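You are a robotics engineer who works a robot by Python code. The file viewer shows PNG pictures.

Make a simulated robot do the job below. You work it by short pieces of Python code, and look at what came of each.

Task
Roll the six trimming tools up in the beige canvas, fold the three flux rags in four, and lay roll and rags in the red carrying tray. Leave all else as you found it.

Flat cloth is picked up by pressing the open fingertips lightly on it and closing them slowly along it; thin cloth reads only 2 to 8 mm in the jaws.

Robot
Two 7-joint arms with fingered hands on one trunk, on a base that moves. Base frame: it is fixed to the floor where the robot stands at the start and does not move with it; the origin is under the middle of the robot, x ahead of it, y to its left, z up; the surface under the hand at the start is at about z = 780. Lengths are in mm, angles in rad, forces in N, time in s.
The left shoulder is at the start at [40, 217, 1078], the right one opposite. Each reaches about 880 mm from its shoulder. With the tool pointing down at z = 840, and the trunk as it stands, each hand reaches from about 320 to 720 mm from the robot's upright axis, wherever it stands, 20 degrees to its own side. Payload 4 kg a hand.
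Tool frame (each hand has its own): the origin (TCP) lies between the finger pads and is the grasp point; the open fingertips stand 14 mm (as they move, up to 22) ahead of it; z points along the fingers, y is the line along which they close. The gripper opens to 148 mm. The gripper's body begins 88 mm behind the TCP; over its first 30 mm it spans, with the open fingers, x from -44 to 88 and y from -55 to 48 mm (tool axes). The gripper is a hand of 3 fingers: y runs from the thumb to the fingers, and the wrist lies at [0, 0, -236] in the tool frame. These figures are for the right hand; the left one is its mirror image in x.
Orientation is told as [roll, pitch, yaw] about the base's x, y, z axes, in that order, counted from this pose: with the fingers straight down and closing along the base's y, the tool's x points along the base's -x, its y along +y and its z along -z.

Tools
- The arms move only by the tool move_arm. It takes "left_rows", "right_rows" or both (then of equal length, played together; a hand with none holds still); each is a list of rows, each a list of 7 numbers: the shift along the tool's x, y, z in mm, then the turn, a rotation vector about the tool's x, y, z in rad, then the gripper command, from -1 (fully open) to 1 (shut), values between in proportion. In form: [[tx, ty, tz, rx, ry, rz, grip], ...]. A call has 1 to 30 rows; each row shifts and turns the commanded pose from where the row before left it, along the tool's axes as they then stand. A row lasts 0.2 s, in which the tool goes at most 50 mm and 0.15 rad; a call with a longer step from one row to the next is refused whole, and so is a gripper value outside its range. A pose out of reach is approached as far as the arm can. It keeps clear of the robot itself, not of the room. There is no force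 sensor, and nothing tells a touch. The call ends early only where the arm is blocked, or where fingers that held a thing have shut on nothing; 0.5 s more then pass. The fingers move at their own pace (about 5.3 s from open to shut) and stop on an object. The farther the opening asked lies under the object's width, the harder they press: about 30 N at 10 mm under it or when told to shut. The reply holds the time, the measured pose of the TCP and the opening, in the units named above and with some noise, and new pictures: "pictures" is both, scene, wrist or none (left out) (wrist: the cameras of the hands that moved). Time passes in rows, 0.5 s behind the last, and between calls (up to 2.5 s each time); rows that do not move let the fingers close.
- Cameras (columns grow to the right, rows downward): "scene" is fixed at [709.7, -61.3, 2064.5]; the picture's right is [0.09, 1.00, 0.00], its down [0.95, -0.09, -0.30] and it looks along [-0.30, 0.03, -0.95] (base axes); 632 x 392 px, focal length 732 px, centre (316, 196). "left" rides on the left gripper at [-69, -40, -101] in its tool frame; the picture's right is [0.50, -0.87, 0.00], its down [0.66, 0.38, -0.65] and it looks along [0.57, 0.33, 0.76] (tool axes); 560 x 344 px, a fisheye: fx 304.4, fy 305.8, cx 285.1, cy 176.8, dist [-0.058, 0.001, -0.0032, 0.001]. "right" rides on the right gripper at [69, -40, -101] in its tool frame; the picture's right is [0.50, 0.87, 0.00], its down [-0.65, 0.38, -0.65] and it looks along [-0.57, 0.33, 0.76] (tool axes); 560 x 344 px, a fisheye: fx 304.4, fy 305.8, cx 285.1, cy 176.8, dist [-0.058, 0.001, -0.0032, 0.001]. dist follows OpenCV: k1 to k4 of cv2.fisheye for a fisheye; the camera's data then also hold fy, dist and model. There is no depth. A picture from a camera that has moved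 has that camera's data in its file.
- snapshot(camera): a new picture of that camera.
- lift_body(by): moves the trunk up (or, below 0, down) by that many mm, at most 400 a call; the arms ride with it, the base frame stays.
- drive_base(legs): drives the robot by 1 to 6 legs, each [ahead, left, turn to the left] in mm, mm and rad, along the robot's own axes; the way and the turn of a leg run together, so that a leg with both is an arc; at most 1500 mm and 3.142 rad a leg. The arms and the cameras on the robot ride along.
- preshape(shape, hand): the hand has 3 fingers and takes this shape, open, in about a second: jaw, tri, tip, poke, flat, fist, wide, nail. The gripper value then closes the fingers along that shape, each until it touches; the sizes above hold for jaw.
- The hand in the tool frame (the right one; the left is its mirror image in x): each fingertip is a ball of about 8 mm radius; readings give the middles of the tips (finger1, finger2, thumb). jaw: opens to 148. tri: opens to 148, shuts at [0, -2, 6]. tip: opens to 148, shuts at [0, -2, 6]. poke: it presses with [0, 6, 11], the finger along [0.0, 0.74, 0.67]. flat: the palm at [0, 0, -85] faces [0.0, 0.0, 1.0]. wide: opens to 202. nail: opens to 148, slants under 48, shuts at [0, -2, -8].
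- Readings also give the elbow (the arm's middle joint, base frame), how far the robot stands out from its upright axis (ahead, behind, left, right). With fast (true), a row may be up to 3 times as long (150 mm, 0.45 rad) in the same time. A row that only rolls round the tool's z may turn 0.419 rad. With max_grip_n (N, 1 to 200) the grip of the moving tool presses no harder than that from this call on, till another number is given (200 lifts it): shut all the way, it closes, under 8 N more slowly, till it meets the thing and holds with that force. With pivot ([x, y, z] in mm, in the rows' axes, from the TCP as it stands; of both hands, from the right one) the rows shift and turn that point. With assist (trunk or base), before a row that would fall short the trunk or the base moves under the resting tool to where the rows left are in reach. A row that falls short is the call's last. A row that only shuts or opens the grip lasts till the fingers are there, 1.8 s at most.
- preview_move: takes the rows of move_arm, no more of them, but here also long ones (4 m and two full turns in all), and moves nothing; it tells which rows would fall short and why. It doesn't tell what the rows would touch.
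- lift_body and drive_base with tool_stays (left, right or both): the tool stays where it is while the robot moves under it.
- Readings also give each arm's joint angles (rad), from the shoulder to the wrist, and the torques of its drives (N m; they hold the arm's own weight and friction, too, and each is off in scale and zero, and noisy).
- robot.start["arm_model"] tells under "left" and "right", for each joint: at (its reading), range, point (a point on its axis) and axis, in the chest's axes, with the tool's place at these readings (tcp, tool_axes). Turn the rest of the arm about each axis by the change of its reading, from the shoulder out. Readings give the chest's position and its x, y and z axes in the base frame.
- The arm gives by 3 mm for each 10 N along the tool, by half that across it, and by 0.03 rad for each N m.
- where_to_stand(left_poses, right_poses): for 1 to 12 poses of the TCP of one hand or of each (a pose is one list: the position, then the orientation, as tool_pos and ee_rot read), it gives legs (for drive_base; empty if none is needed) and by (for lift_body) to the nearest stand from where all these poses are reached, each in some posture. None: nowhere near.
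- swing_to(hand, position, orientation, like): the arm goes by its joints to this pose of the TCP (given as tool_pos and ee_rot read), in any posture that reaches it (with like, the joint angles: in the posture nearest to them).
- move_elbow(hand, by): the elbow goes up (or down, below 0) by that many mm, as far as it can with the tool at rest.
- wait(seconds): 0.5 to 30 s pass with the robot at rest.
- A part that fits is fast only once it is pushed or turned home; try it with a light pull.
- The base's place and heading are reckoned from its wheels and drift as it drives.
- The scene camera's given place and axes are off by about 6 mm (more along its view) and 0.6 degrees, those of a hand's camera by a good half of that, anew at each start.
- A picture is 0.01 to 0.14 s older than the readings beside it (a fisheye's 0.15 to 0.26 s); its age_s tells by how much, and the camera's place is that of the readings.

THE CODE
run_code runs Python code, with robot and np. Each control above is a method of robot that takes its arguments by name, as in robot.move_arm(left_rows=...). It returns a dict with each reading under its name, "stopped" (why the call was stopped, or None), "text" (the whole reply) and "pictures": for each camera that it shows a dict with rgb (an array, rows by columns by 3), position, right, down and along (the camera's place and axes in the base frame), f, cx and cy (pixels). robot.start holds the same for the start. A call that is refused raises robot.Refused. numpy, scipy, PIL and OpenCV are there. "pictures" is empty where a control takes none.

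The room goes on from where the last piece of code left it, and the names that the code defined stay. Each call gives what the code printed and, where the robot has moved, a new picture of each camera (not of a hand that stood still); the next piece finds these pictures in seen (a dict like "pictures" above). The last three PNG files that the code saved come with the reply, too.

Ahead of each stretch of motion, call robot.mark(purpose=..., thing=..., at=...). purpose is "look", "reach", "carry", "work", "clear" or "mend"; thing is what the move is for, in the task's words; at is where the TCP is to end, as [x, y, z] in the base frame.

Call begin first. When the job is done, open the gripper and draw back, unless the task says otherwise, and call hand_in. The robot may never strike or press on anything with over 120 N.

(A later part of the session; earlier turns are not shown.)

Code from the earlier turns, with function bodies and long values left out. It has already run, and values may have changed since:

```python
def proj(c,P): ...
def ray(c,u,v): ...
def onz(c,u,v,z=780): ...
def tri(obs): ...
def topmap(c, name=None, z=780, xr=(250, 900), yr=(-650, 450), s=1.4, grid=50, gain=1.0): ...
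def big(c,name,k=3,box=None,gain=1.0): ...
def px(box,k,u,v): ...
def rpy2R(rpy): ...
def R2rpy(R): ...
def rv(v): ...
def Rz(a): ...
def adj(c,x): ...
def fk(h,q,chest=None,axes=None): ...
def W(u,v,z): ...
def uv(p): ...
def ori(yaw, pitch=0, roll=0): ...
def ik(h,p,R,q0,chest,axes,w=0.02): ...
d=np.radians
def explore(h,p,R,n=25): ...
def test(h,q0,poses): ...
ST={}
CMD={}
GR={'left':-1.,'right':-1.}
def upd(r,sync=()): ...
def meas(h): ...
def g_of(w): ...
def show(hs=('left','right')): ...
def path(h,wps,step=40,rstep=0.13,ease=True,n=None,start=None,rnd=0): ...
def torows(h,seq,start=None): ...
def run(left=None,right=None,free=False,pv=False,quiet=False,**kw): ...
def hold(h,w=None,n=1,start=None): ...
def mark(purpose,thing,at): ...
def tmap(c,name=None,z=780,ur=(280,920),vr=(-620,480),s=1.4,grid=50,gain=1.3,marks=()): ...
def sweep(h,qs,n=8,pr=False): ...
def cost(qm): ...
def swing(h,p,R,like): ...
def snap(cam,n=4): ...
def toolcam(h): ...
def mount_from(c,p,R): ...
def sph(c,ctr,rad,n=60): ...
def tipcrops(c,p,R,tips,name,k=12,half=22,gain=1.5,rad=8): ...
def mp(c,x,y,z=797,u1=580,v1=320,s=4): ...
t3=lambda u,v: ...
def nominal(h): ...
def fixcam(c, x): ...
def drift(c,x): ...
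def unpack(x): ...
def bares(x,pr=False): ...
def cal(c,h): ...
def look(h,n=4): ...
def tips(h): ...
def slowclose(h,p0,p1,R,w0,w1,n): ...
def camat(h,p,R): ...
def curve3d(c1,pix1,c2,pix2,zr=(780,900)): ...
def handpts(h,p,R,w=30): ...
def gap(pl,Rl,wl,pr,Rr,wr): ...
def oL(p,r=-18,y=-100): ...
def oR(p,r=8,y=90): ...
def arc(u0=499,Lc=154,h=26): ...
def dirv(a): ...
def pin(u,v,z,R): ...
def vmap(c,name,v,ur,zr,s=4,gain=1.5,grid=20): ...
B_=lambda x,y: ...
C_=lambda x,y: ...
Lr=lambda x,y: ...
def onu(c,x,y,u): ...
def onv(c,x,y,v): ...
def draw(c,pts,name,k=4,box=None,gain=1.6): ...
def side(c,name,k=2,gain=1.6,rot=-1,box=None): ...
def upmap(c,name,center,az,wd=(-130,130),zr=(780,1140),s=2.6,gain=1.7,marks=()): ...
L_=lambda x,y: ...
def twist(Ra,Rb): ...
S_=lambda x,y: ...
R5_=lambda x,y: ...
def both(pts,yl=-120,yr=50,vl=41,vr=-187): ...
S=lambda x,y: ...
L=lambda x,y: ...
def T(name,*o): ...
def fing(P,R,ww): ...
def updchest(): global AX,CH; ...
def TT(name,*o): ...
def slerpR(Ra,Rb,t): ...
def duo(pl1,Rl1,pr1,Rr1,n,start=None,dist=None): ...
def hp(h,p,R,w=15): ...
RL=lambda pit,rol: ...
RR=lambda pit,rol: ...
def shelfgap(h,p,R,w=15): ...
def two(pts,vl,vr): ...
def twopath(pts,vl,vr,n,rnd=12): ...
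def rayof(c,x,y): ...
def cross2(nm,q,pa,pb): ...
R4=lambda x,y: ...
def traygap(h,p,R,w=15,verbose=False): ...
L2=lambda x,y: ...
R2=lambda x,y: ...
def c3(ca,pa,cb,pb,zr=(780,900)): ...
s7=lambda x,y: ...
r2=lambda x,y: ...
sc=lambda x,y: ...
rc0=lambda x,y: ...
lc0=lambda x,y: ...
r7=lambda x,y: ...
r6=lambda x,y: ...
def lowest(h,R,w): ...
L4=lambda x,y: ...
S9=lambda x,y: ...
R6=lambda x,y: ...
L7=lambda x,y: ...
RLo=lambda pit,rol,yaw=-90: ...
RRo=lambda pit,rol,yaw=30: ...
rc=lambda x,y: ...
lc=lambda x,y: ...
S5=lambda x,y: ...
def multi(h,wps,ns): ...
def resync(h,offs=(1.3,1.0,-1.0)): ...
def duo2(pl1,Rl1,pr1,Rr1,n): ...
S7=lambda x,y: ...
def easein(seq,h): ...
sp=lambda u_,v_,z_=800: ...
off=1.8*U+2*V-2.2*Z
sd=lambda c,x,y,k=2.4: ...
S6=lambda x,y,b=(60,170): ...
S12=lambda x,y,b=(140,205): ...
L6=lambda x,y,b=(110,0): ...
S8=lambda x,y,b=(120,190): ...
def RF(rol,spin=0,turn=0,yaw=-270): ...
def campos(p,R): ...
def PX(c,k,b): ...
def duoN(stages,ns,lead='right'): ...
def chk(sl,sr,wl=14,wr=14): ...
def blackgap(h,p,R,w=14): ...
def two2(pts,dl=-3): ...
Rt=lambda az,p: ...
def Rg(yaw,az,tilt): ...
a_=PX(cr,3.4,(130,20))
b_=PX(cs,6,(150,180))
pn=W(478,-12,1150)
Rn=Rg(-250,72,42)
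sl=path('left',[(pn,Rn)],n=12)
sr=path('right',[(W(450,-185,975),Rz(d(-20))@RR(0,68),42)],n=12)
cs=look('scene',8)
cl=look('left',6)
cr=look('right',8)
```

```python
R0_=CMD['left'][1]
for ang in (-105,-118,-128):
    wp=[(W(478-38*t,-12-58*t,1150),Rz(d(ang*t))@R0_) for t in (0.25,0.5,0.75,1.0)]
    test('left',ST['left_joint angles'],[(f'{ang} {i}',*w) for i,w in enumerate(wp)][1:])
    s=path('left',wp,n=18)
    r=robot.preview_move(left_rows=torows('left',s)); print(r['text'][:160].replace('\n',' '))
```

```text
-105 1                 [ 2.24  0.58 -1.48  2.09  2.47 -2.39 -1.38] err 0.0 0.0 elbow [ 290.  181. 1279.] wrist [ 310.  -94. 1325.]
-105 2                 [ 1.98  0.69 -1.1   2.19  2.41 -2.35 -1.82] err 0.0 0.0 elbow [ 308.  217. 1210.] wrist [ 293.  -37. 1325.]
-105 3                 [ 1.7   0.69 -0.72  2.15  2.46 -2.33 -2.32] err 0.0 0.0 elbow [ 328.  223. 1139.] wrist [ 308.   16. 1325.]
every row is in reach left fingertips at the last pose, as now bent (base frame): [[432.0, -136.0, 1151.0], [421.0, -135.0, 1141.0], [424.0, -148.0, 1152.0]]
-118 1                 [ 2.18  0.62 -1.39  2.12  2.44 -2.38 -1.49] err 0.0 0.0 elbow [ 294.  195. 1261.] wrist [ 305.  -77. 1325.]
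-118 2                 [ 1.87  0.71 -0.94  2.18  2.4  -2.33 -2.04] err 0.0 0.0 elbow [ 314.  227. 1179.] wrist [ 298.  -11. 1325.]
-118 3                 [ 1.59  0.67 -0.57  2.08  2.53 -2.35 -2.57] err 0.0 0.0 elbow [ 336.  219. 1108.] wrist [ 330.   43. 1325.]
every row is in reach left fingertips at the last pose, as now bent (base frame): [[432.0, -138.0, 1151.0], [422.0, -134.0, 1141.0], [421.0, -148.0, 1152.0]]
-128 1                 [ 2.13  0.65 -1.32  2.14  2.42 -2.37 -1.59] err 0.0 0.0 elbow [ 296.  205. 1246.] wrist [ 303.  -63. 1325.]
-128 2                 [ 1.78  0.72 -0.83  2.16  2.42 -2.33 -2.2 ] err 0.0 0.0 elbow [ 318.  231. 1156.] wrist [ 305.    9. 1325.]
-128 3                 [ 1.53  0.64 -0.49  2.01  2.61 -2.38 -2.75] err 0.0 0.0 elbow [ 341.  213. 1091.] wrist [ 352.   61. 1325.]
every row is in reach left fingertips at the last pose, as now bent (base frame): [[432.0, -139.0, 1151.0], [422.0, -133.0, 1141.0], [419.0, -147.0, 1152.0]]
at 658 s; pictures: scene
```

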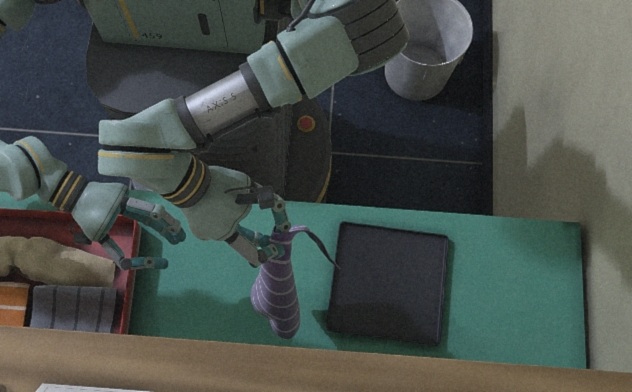

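```python
wp=[(W(478-30*t,-12-25*t,1150),Rz(d(-122*t))@R0_) for t in (0.25,0.5,0.75,1.0)]
sl=path('left',wp,n=18)
sr=path('right',[(W(485,-215,965),RR(2,68),42)],n=9); sr+=[sr[-1]]*9
chk(sl,sr,15,42)
mark('work','purple flux rag',wp[-1][0])
run(left=sl,right=sr)
print(ST['left_fingertips'])
```

```text
dist [246, 248, 250, 252, 254, 256, 258, 261, 261, 260, 259, 257, 256, 255, 254, 253, 252, 252]
gap 152.7 shelf 89 118 tray 363 97 low 1126 922
left 18 max step 2.3 0.125
right 18 max step 5.9 0.04
every row is in reach

left uvz [ 449.6  -34.2 1148.9] meas-cmd [ 1.6  2.8 -1.1] drot [-0.003  0.004 -0.005] w 13.1 q [ 1.62  0.84 -0.65  2.01  2.51 -2.13 -2.93] elbow [ 296.  263. 1114.]
right uvz [ 487.  -212.8  962.7] meas-cmd [ 2.   2.2 -2.3] drot [ 0.002 -0.001  0.001] w 39.8 q [ 1.37  0.76 -1.36  1.87 -1.17  0.77  0.56] elbow [ 318. -661. 1027.]
t 663.3 stopped None chest [   4. -213. 1077.]
[[-8.2, 1.2, 3.5], [5.6, 6.8, 3.3], [-0.2, -9.6, 3.0]]
at 663 s; pictures: scene, right, left
```

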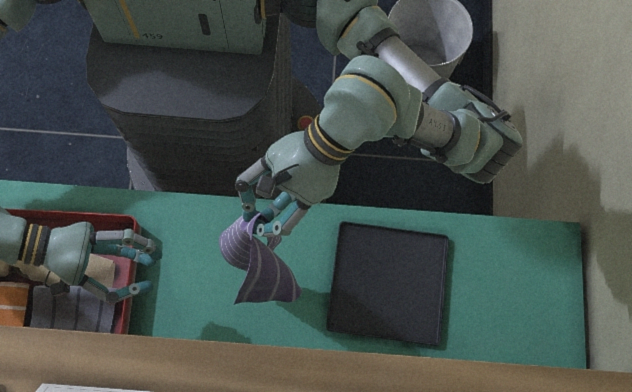

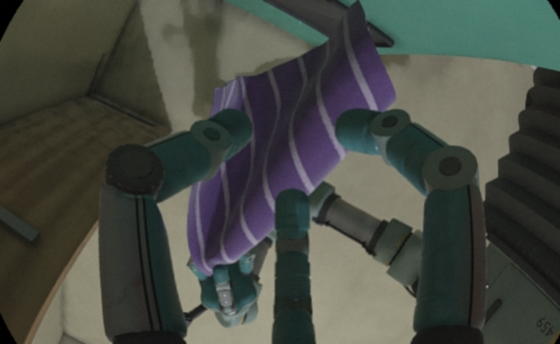

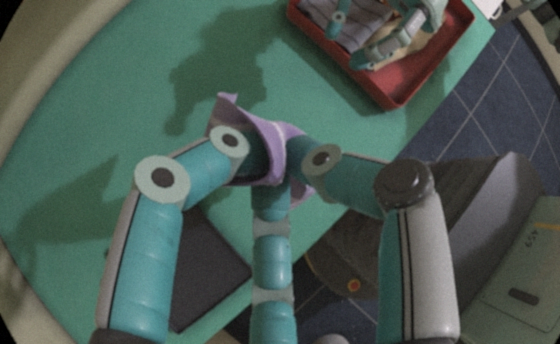

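```python
cs=look('scene',8); cl=look('left',6); cr=look('right',8)
big(cr,'r.png',3.4,box=(130,20,430,330),gain=1.5); big(cl,'l.png',2,gain=1.5); big(cs,'s.png',6,box=(130,170,330,340),gain=1.5)
```

```text
at 665 s; pictures: r.png, l.png, s.png
```

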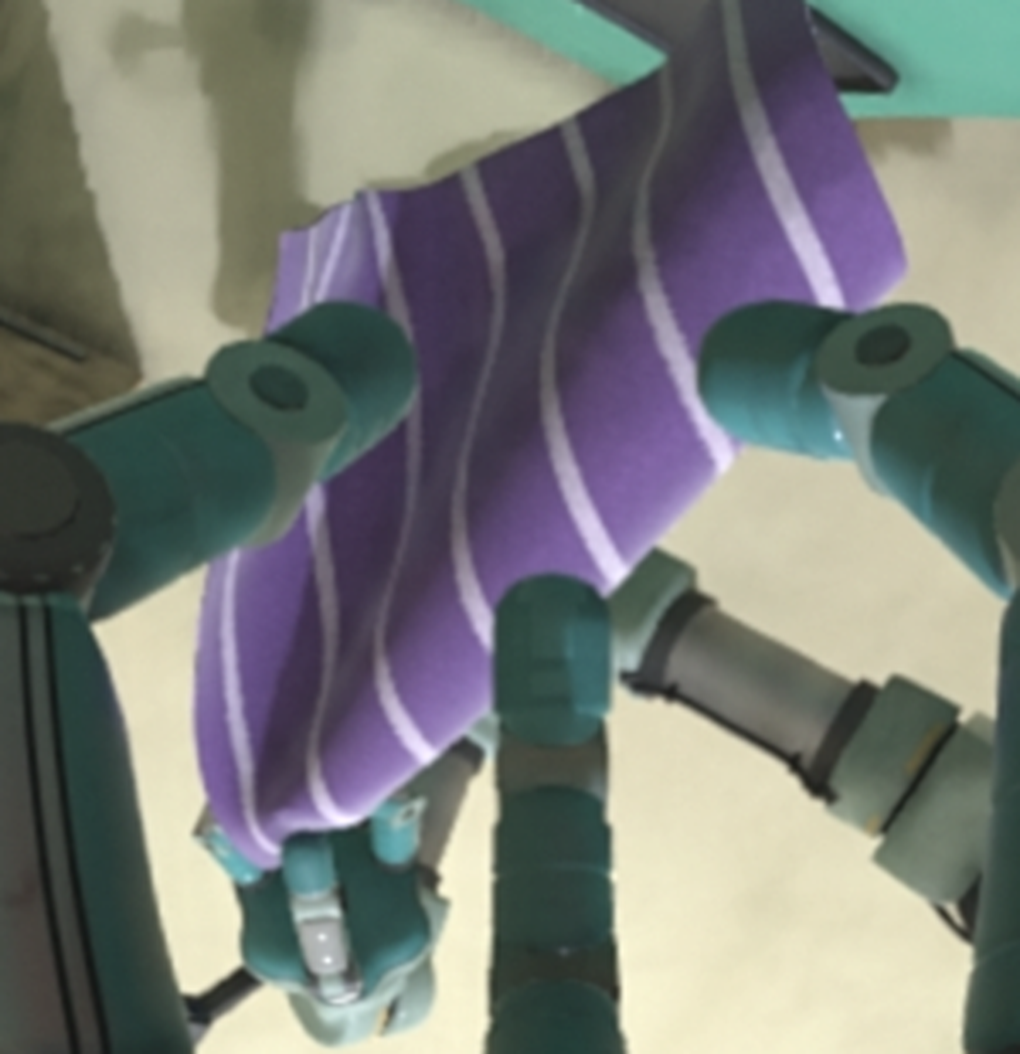

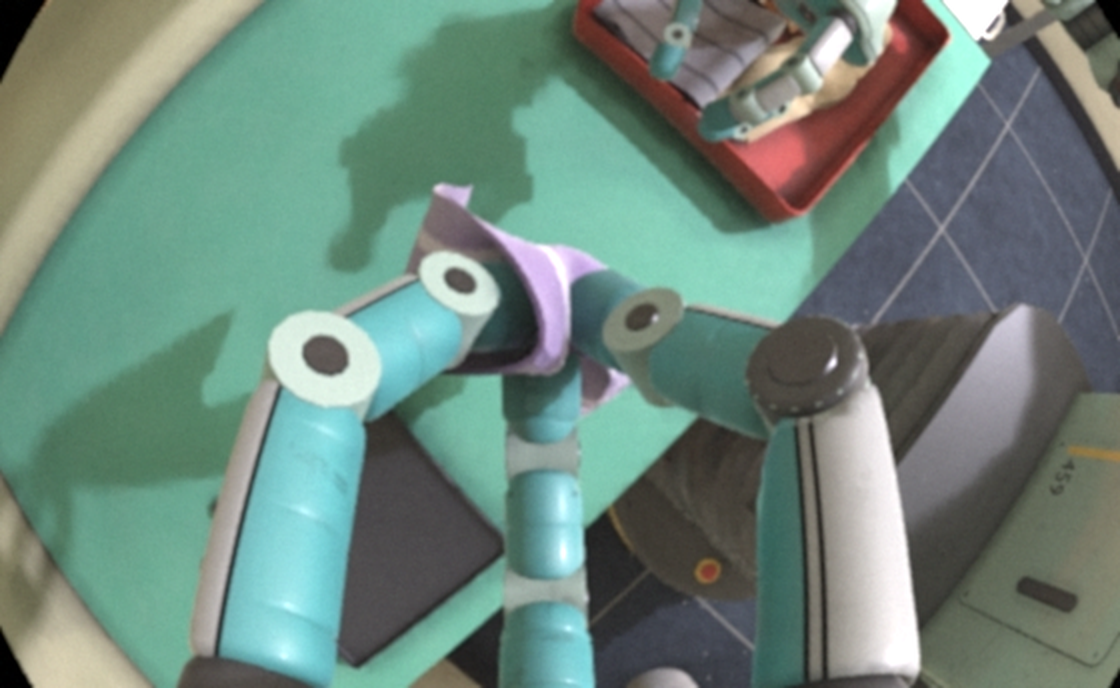

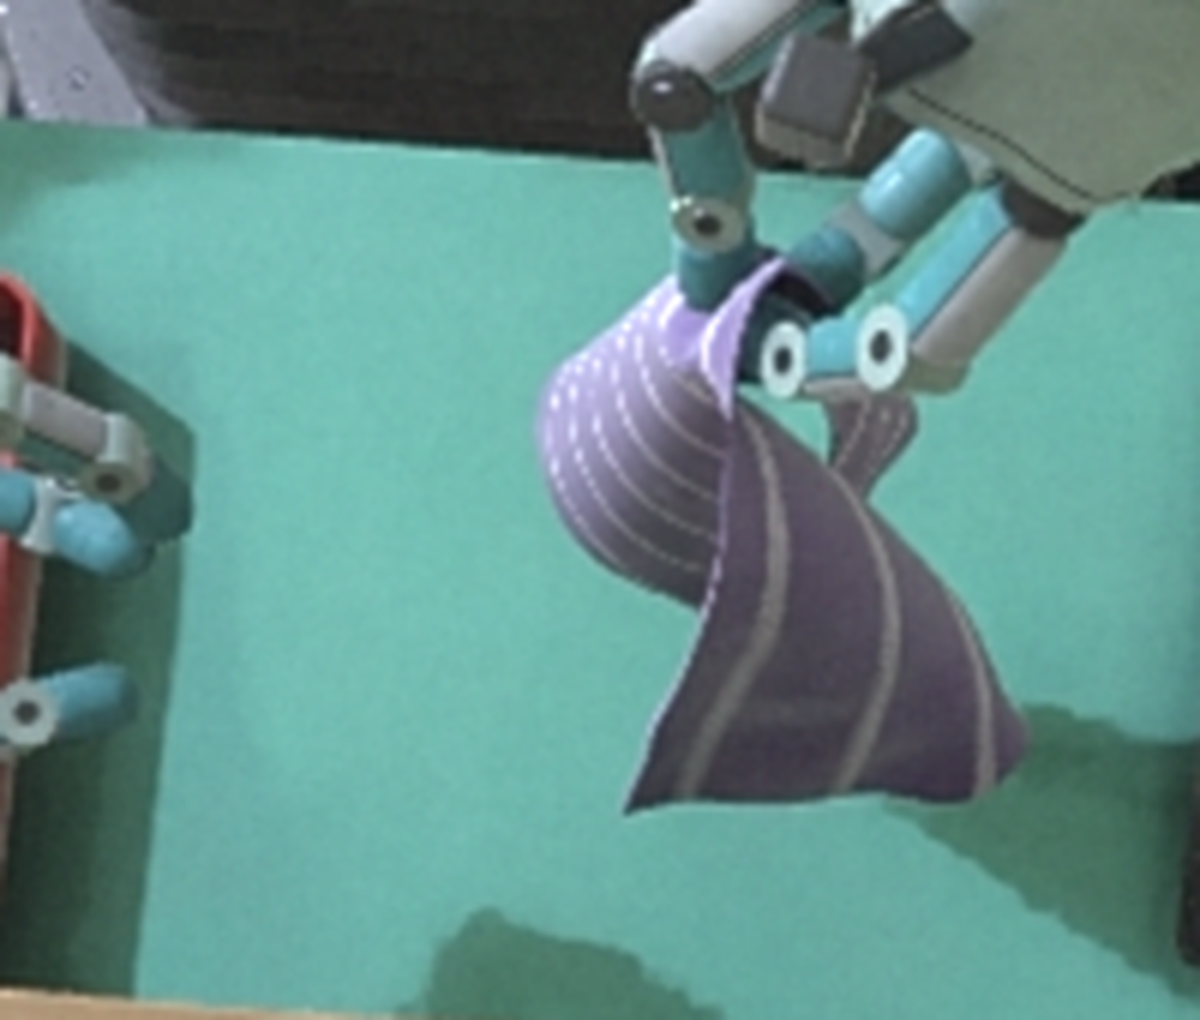

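```python
a_=PX(cr,3.4,(130,20)); b_=PX(cs,6,(130,170))
G=TT('G',a_(280,235),b_(625,813))
TT('G l',lc(472,187),b_(625,813))
TT('stripe1',a_(312,230),b_(685,800))
TT('stripe2',a_(347,205),b_(843,795))
TT('stripe3',a_(370,192),b_(985,795))
TT('hem',a_(268,335),b_(655,735))
pb=meas('left')[0]+meas('left')[1][:,2]*6; print(uv(pb).round(0),np.linalg.norm(G-pb))
```

```text
G [535.9 -70.5 962.9] [1.7 1.7]
G l [534.8 -71.4 967. ] [1.4 1.4]
stripe1 [530.1 -56.2 959.3] [0.8 0.8]
stripe2 [524.4 -17.  950.8] [0.8 0.8]
stripe3 [519.9  18.8 944.8] [0. 0.]
hem [523.9 -61.9 989.7] [5.1 5.1]
[ 452.  -37. 1144.] 202.69006370969177
at 665 s; pictures: none, as the robot has not moved
```

```python
Rq=Rz(d(8))@RR(0,70)
for sg in (1,-1):
    Rx=rv(Rq[:,2]*d(18*sg))@Rq
    if uv(-Rx[:,1])[2]>0.1: Rq2=Rx
Rq=Rq2; Pb=W(524,-55,972); pq=Pb-6*Rq[:,2]-off; pre=pq-42*Rq[:,2]; fing(pq+off,Rq,42)
s=path('right',[(pre,Rq,42)],n=7)
r=robot.preview_move(right_rows=torows('right',s+path('right',[(pq,Rq)],n=3,start=s[-1]))); print(r['text'][:40], min(shelfgap('right',a[0],a[1],42) for a in s))
mark('reach','purple flux rag',pq)
run(right=s)
cs=look('scene',6); cr=look('right',4)
P=pq+off; pts=[('TCP',P+6*Rq[:,2])]+[(n_,P+Rq@(np.array(t)*29+[0,0,6])) for n_,t in [('f1',[0.866,0.5,0]),('f2',[-0.866,0.5,0]),('th',[0,-1,0])]]
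draw(cr,pts+[('G',G)],'r.png',k=4,box=(160,10,420,240),gain=1.6); draw(cs,pts+[('G',G)],'s.png',k=9,box=(170,240,300,345),gain=1.8)
```

```text
f1 [519. -65. 945.]
   f2 [502. -51. 990.]
   th [551. -48. 980.]
every row is in reach
right fingertips a 53
right uvz [530.3 -99.3 988.9] meas-cmd [ 1.8  2.4 -1.7] drot [ 0.003 -0.001 -0.001] w 39.8 q [ 1.39  0.37 -1.28  1.43 -1.14  1.02  0.02] elbow [ 385. -536. 1024.]
t 667.1 stopped None chest [   4. -212. 1077.]
at 668 s; pictures: scene, right, r.png, s.png
```

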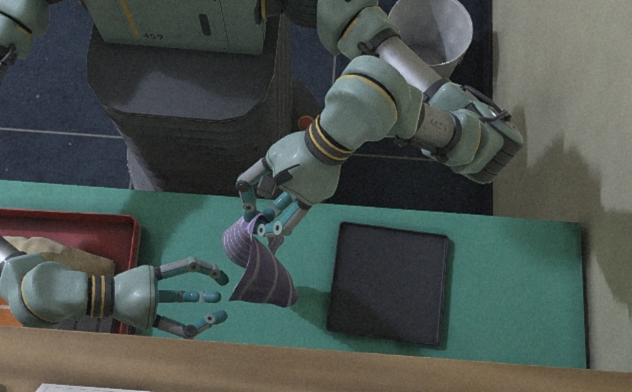

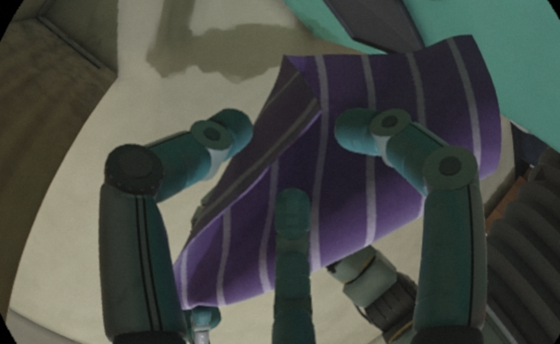

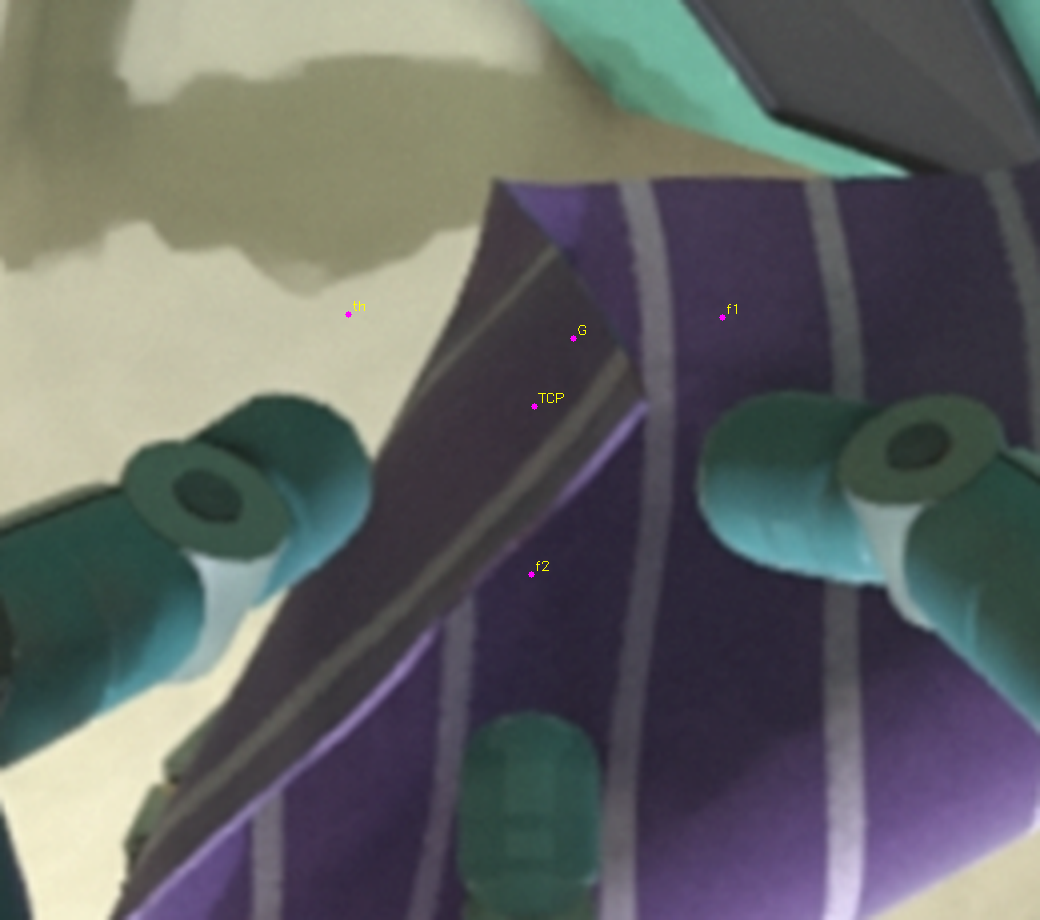

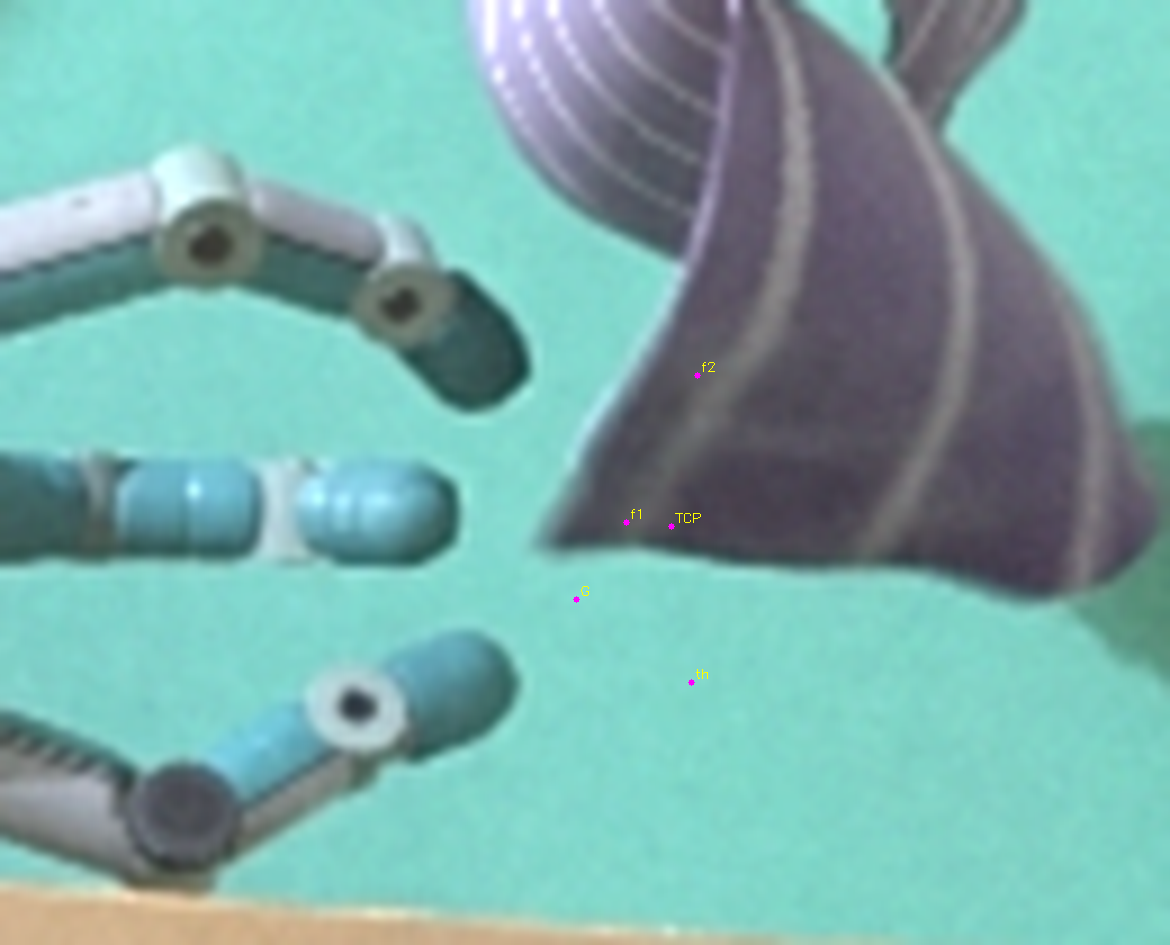

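```python
upd(robot.wait(seconds=3))
cs=look('scene',6); cr=look('right',4)
draw(cr,[('G',G)],'r.png',k=4,box=(160,10,420,240),gain=1.6); draw(cs,[('G',G)],'s.png',k=9,box=(170,240,300,345),gain=1.8)
```

```text
at 671 s; pictures: scene, r.png, s.png
```

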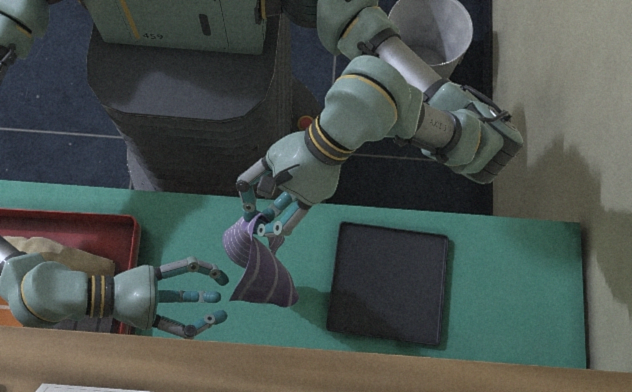

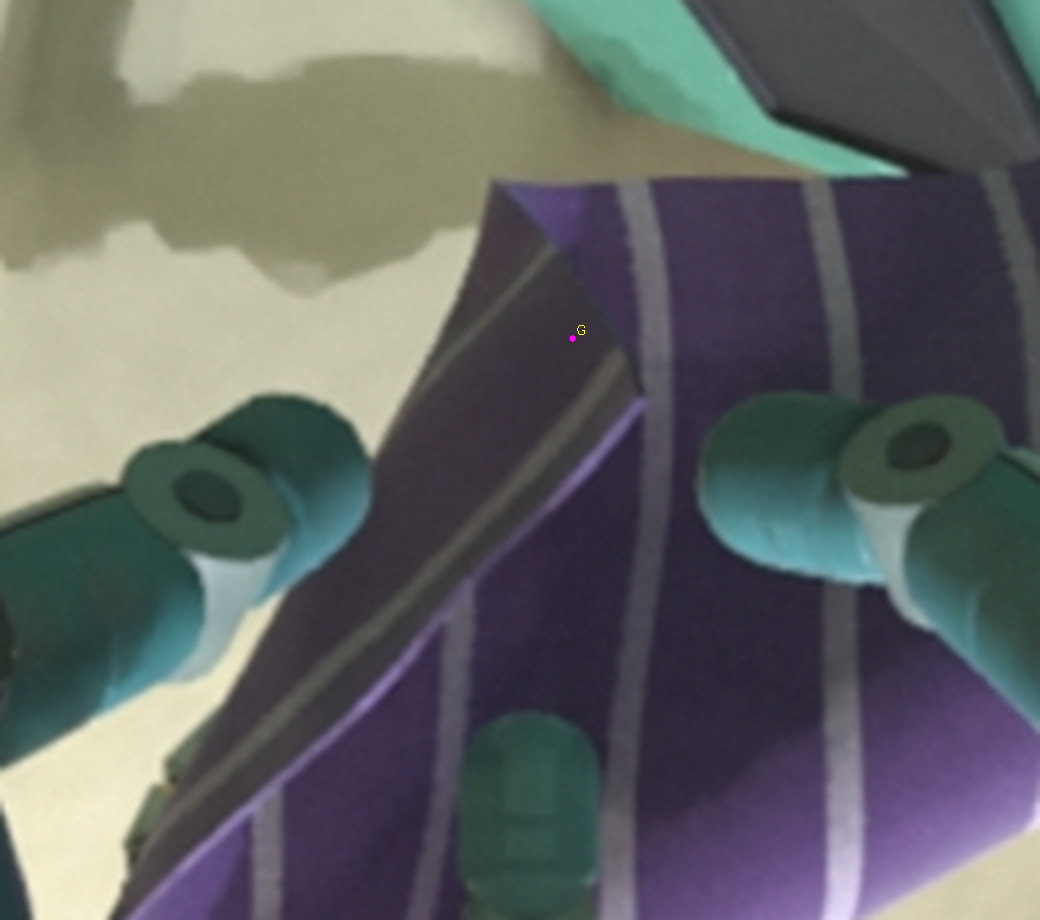

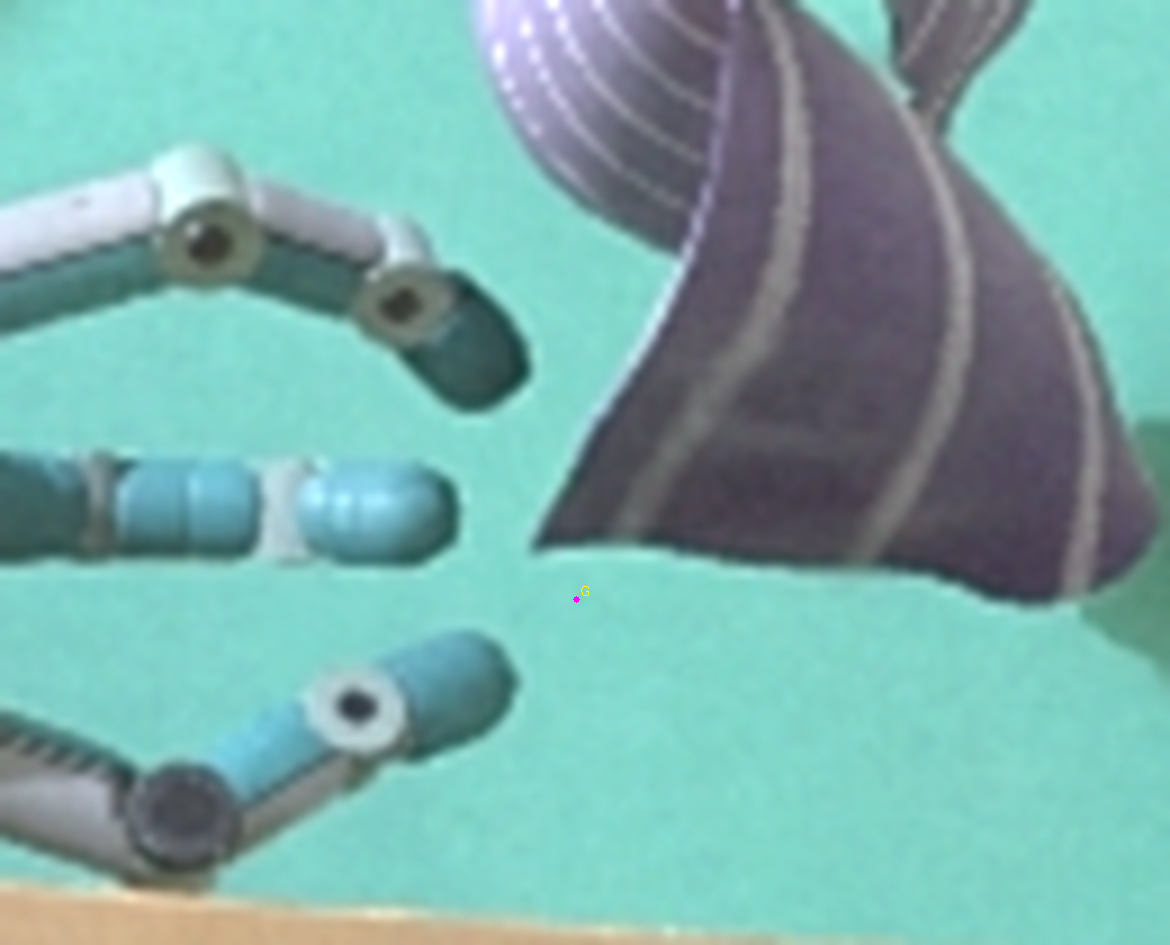

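```python
a_=PX(cr,4,(160,10)); b_=PX(cs,9,(170,240))
G=TT('G',a_(646,400),b_(533,550)); E1_=TT('stripe1',a_(618,348),b_(620,545)); E2_=TT('hem',a_(545,515),b_(595,425))
e1=(E1_-G)/np.linalg.norm(E1_-G); e2=(E2_-G)/np.linalg.norm(E2_-G); print(uv(e1).round(2),uv(e2).round(2))
Pb=G+15*e1+14*e2; print('P',uv(Pb).round(1))
pq=Pb-6*Rq[:,2]-off
assert np.linalg.norm(Pb-W(518,-61,973))<9
s=path('right',[(pq,Rq,42)],n=4)
s+=slowclose('right',pq,pq,Rq,42,10,5)+[(pq,Rq,1.0)]
mark('reach','purple flux rag',pq)
run(right=s,max_grip_n=20)
print(ST['right_fingertips'])
cs=look('scene',6); cr=look('right',4)
big(cr,'r.png',4,box=(160,10,420,240),gain=1.8); big(cs,'s.png',9,box=(170,240,300,345),gain=1.8)
```

```text
G [527.8 -78.9 962.1] [0.3 0.3]
stripe1 [526.1 -64.4 958.8] [0.6 0.6]
hem [513.1 -66.2 982.3] [3.8 3.8]
[-0.11  0.97 -0.22] [-0.52  0.45  0.72]
P [518.8 -58.1 968.9]
right uvz [519.3 -64.5 971.7] meas-cmd [ 1.6  1.1 -1.4] drot [ 0.003 -0.001 -0.002] w 12.6 q [ 1.37  0.31 -1.31  1.44 -1.17  0.94  0.08] elbow [ 390. -514. 1015.]
t 675.5 stopped None chest [   4. -212. 1077.]
[[4.2, 3.9, 1.8], [-7.0, 4.2, 2.3], [-0.1, -10.2, 2.9]]
at 677 s; pictures: scene, right, r.png, s.png
```

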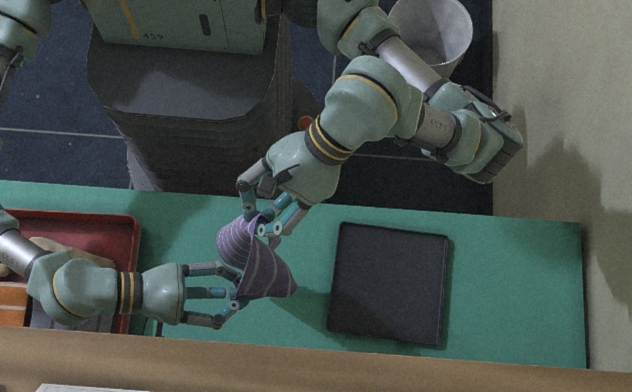

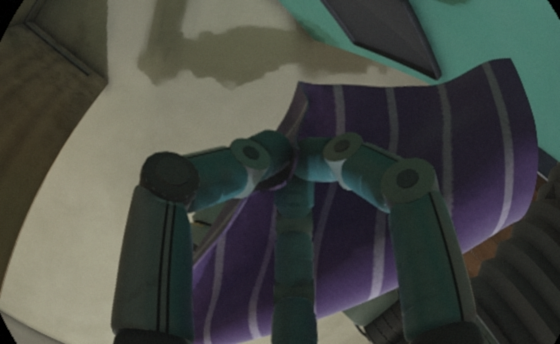

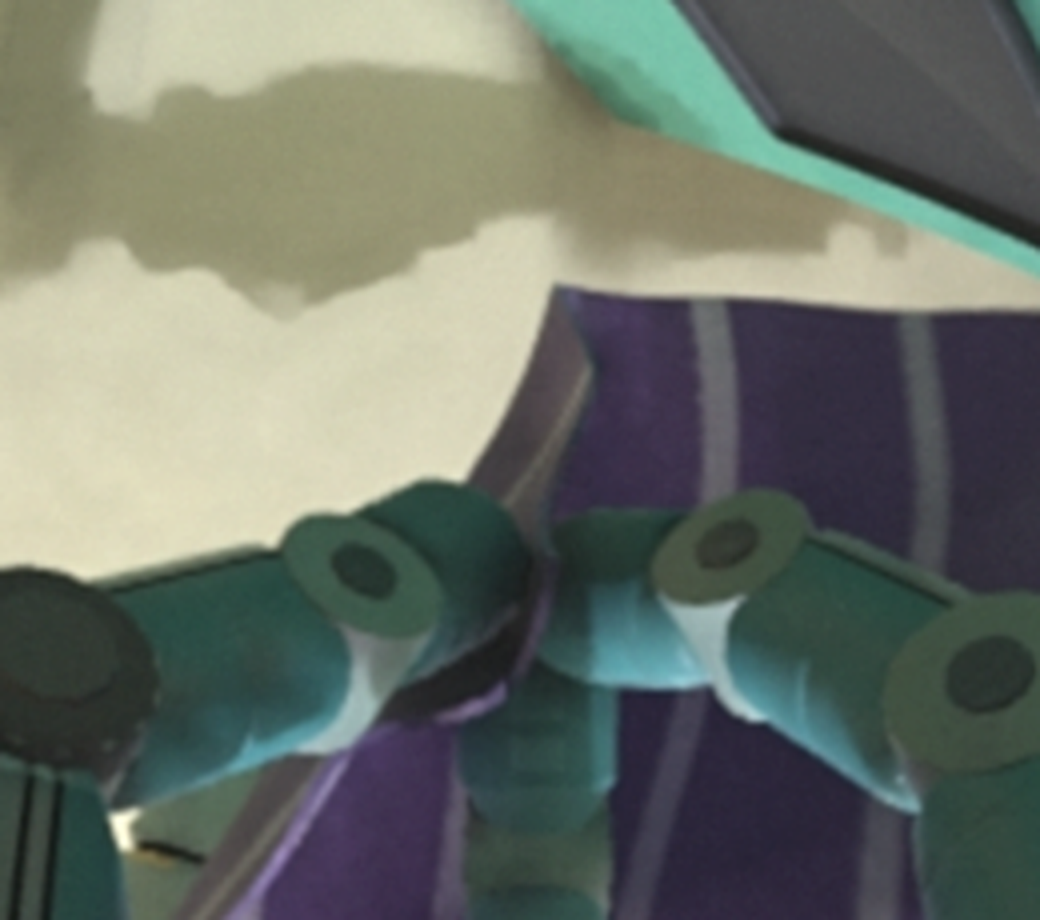

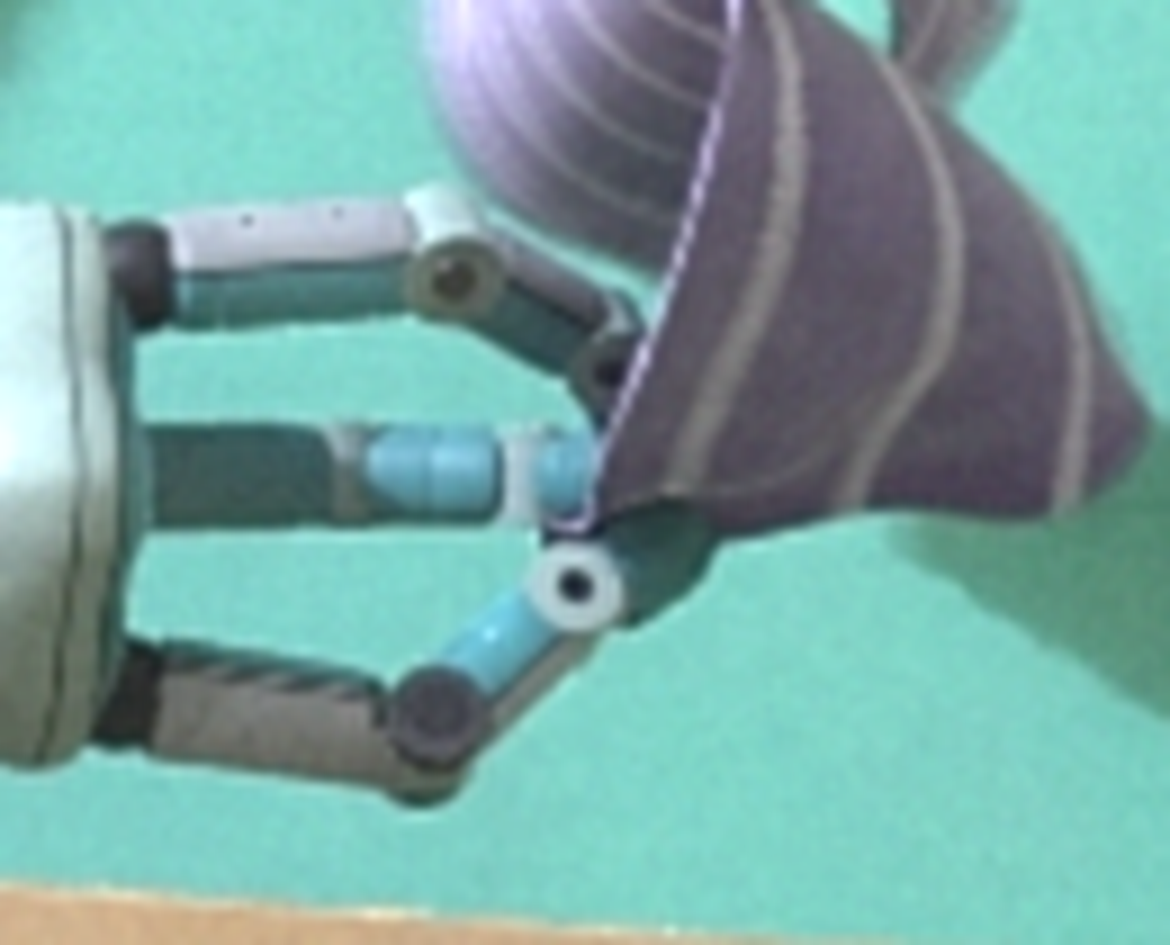

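```python
for yaw in (-385,-372,-360):
    ps=[('spread',W(490,15,1100),Rg(yaw,-70,45)),('touch',W(545,15,1020),Rg(yaw,-65,45)),('b2',W(470,15,935),Rg(yaw,-70,48)),('turn',W(405,15,865),Rg(yaw,-75,48)),('r1',W(455,15,862),Rg(yaw,-85,48)),('r2',W(510,15,845),Rg(yaw,-95,48)),('end',W(540,15,818),Rg(yaw,-100,48))]
    print(yaw); test('left',ST['left_joint angles'],ps)
    s=path('left',[(p,R) for n,p,R in ps],n=28)
    r=robot.preview_move(left_rows=torows('left',s)); print(r['text'][:200].replace('\n',' '))
```

```text
-385
spread                 [ 1.25  0.65 -0.19  1.73  2.83 -2.69 -2.99] err 0.0 0.0 elbow [ 329.  221. 1012.] wrist [ 433.  172. 1267.]
touch                  [ 1.06  0.5  -0.06  1.75  2.65 -2.85 -2.99] err 11.0 0.073 elbow [335. 178. 947.] wrist [ 463.  155. 1194.]
b2                     [ 0.72  0.49  0.14  2.01  2.75 -2.85 -2.99] err 7.2 0.049 elbow [272. 182. 855.] wrist [ 405.  172. 1101.]
turn                   [ 0.45  0.48  0.25  2.18  2.8  -2.85 -2.99] err 10.3 0.069 elbow [205. 182. 801.] wrist [ 355.  173. 1037.]
r1                     [ 0.6   0.49  0.1   1.92  2.79 -2.85 -2.99] err 16.7 0.113 elbow [244. 181. 829.] wrist [ 428.  174. 1039.]
r2                     [ 0.73  0.48 -0.05  1.65  2.73 -2.85 -2.99] err 30.1 0.2 elbow [279. 172. 856.] wrist [ 495.  165. 1033.]
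end                    [ 0.78  0.45 -0.1   1.52  2.66 -2.85 -2.99] err 43.2 0.277 elbow [292. 161. 862.] wrist [ 525.  156. 1017.]
left hand would fall short: row 9, 10, 21, 23, 25, 26, 27, 28 (row 9: joint 6, 7 at its end (1 is at the shoulder); short by 21.0 mm and 0.017 rad; another posture of the arm reaches the last pose; wi
-372
spread                 [ 1.28  0.73 -0.31  1.73  2.69 -2.44 -2.99] err 0.0 0.0 elbow [ 313.  244. 1025.] wrist [ 433.  172. 1267.]
touch                  [ 1.06  0.51 -0.06  1.69  2.56 -2.73 -2.99] err 0.0 0.0 elbow [333. 183. 947.] wrist [ 475.  166. 1187.]
b2                     [ 0.7   0.52  0.13  1.98  2.62 -2.69 -2.99] err 0.0 0.0 elbow [265. 190. 854.] wrist [ 410.  180. 1093.]
turn                   [ 0.42  0.48  0.27  2.14  2.7  -2.74 -2.99] err 0.0 0.0 elbow [195. 183. 797.] wrist [ 360.  184. 1023.]
r1                     [ 0.58  0.48  0.13  1.83  2.75 -2.82 -2.99] err 0.0 0.0 elbow [240. 179. 824.] wrist [ 440.  189. 1020.]
r2                     [ 0.74  0.47 -0.03  1.52  2.72 -2.85 -2.99] err 10.3 0.067 elbow [283. 169. 857.] wrist [ 515.  182. 1013.]
end                    [ 0.8   0.43 -0.08  1.38  2.64 -2.85 -2.99] err 23.8 0.148 elbow [298. 157. 866.] wrist [544. 171. 998.]
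left hand would fall short: row 24, 25, 26, 27, 28 (row 24: joint 6, 7 at its end (1 is at the shoulder); short by 5.0 mm and 0.017 rad; another posture of the arm reaches the last pose; with assist t
-360
spread                 [ 1.35  0.84 -0.49  1.73  2.6  -2.18 -2.99] err 0.0 0.0 elbow [ 292.  269. 1046.] wrist [ 433.  172. 1267.]
touch                  [ 1.07  0.6  -0.18  1.69  2.42 -2.46 -2.99] err 0.0 0.0 elbow [320. 208. 958.] wrist [ 475.  166. 1187.]
b2                     [ 0.69  0.61  0.05  1.98  2.46 -2.42 -2.99] err 0.0 0.0 elbow [252. 217. 866.] wrist [ 410.  180. 1093.]
turn                   [ 0.39  0.57  0.21  2.14  2.52 -2.48 -2.99] err 0.0 0.0 elbow [184. 207. 807.] wrist [ 360.  184. 1023.]
r1                     [ 0.57  0.55  0.06  1.83  2.58 -2.57 -2.99] err 0.0 0.0 elbow [232. 199. 833.] wrist [ 440.  190. 1020.]
r2                     [ 0.76  0.49 -0.06  1.45  2.65 -2.75 -2.99] err 0.0 0.0 elbow [284. 175. 863.] wrist [ 525.  189. 1003.]
end                    [ 0.83  0.42 -0.08  1.23  2.62 -2.85 -2.99] err 5.9 0.035 elbow [307. 154. 875.] wrist [563. 184. 981.]
left hand would fall short: row 28 (row 28: joint 6, 7 at its end (1 is at the shoulder); short by 10.0 mm and 0.017 rad; another posture of the arm reaches the last pose; with assist the robot looks
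at 679 s; pictures: scene
```

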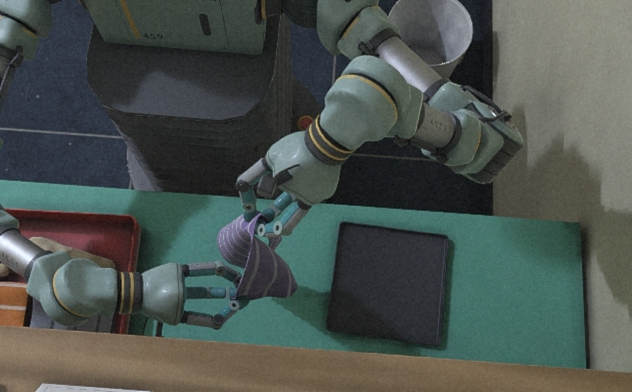

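```python
import inspect
print(CMD, GR)
cs=look('scene',3); cl=look('left',3); cr=look('right',3)
big(cs,'s.png',2); big(cl,'l.png',2); big(cr,'r.png',2)
```

```text
{'left': (array([ 436.16637275, -108.77451576, 1150.        ]), array([[-0.82841465,  0.44373519,  0.34180147],
       [ 0.18895169,  0.79585786, -0.57524562],
       [-0.52728211, -0.41195794, -0.74314483]])), 'right': (array([ 500.38116502, -148.28363897,  973.14631901]), array([[ 0.30166255, -0.95318296,  0.02102261],
       [-0.33211234, -0.08438674,  0.93945743],
       [-0.89370079, -0.29038099, -0.34202014]]))} {'left': 1.0, 'right': 1.0}
at 679 s; pictures: s.png, l.png, r.png
```

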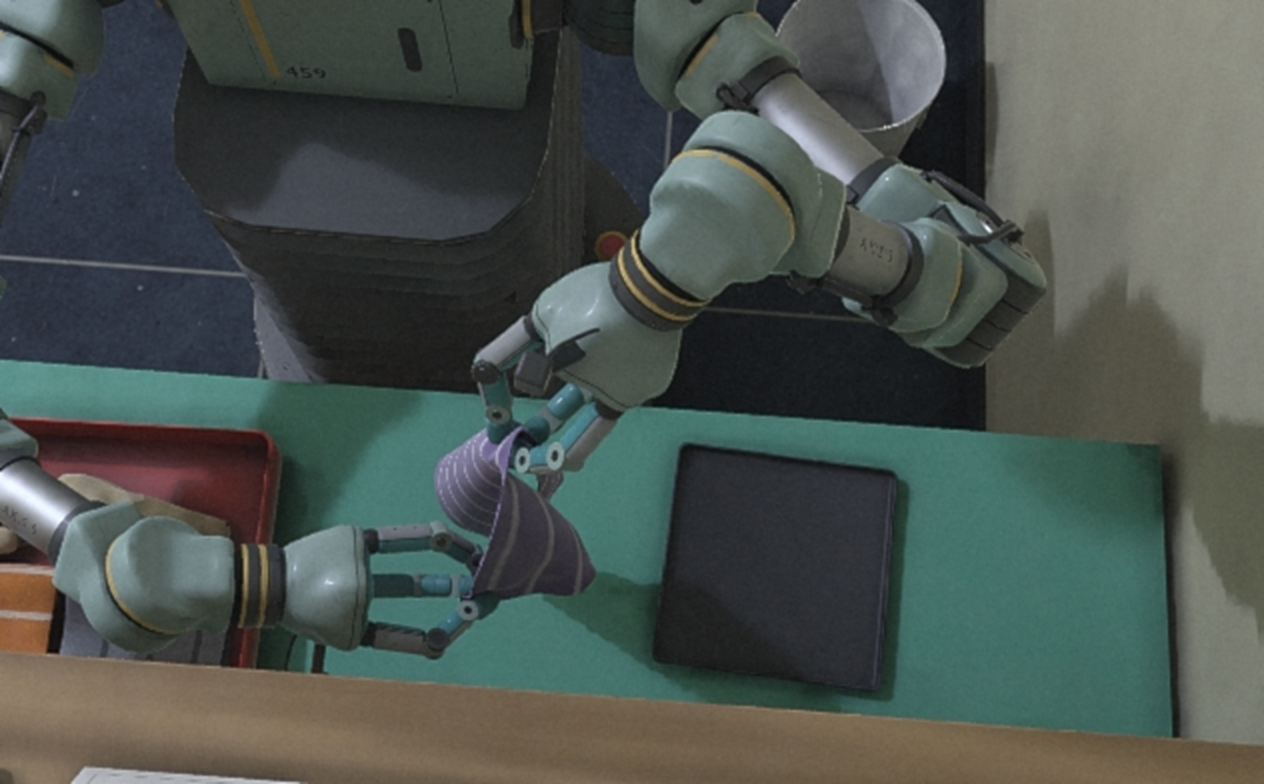

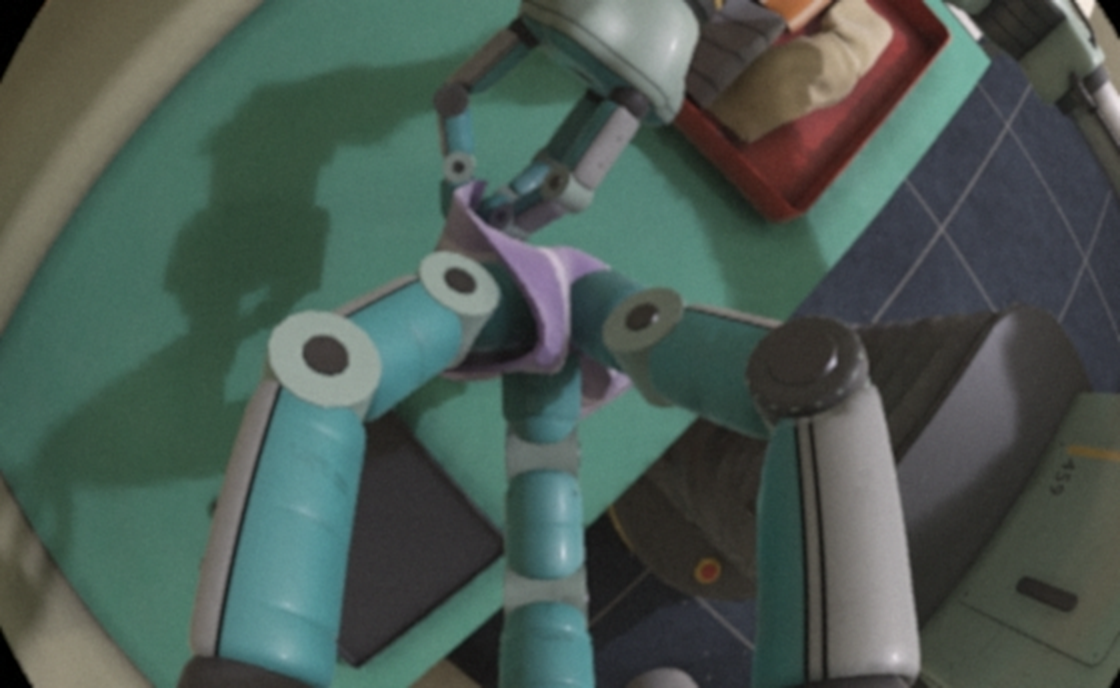

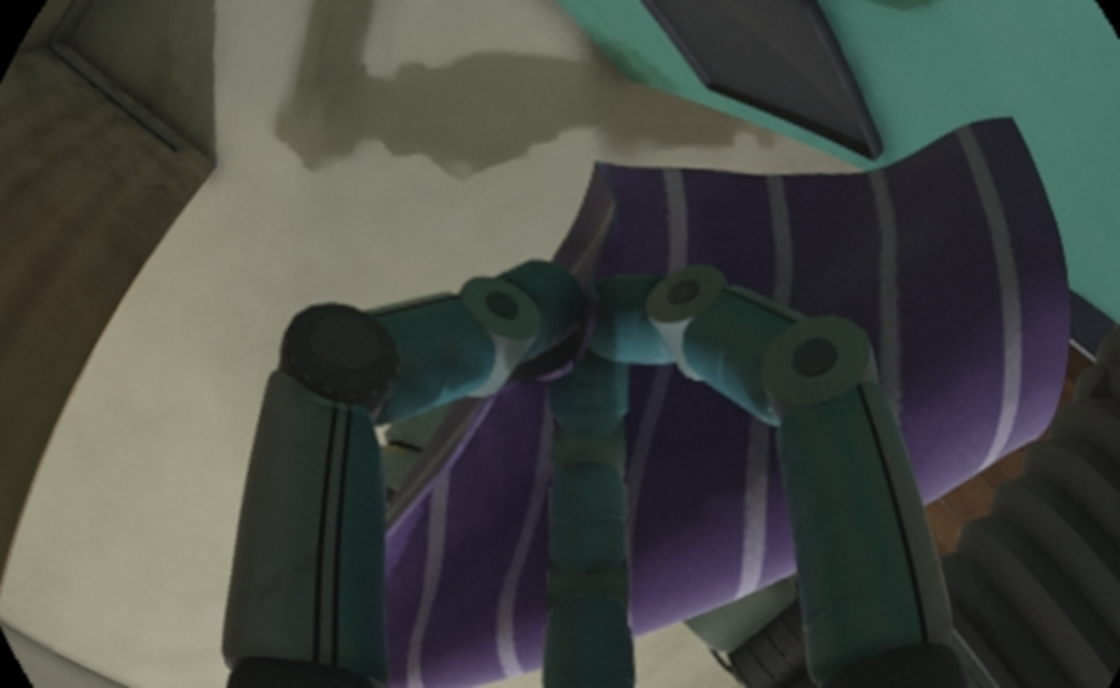

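```python
st=[(W(452,-20,1140),Rg(-372,-55,43),W(470,-130,1000),RR(8,52)),
    (W(478,0,1115),Rg(-372,-65,45),W(472,-185,1075),RR(10,28)),
    (W(490,8,1100),Rg(-372,-70,45),W(490,-200,1122),RR(10,8))]
sl,sr=duoN(st,[5,5,4],lead='left')
chk(sl,sr)
print(np.round(uv(CMD['right'][0])), ST['left_joint angles'], ST['right_joint angles'])
fing(*CMD['right'],12)
fing(W(490,-200,1122),RR(10,8),12)
fing(W(490,8,1100),Rg(-372,-70,45),12)
```

```text
dist [186, 184, 181, 178, 176, 174, 174, 176, 178, 180, 183, 188, 193, 199, 202, 204]
gap 112.2 shelf 77 70 tray 369 135 low 1077 935
left 16 max step 8.2 0.027
right 16 max step 19.7 0.109
every row is in reach

[518. -66. 973.] [1.62, 0.841, -0.653, 2.014, 2.512, -2.126, -2.93] [1.37, 0.311, -1.307, 1.44, -1.169, 0.935, 0.077]
   f1 [515. -65. 958.]
   f2 [506. -58. 980.]
   th [530. -57. 975.]
   f1 [ 484. -211. 1113.]
   f2 [ 484. -187. 1117.]
   th [ 505. -200. 1119.]
   f1 [ 482.   10. 1087.]
   f2 [ 505.    8. 1096.]
   th [ 487.   -6. 1104.]
at 679 s; pictures: scene
```

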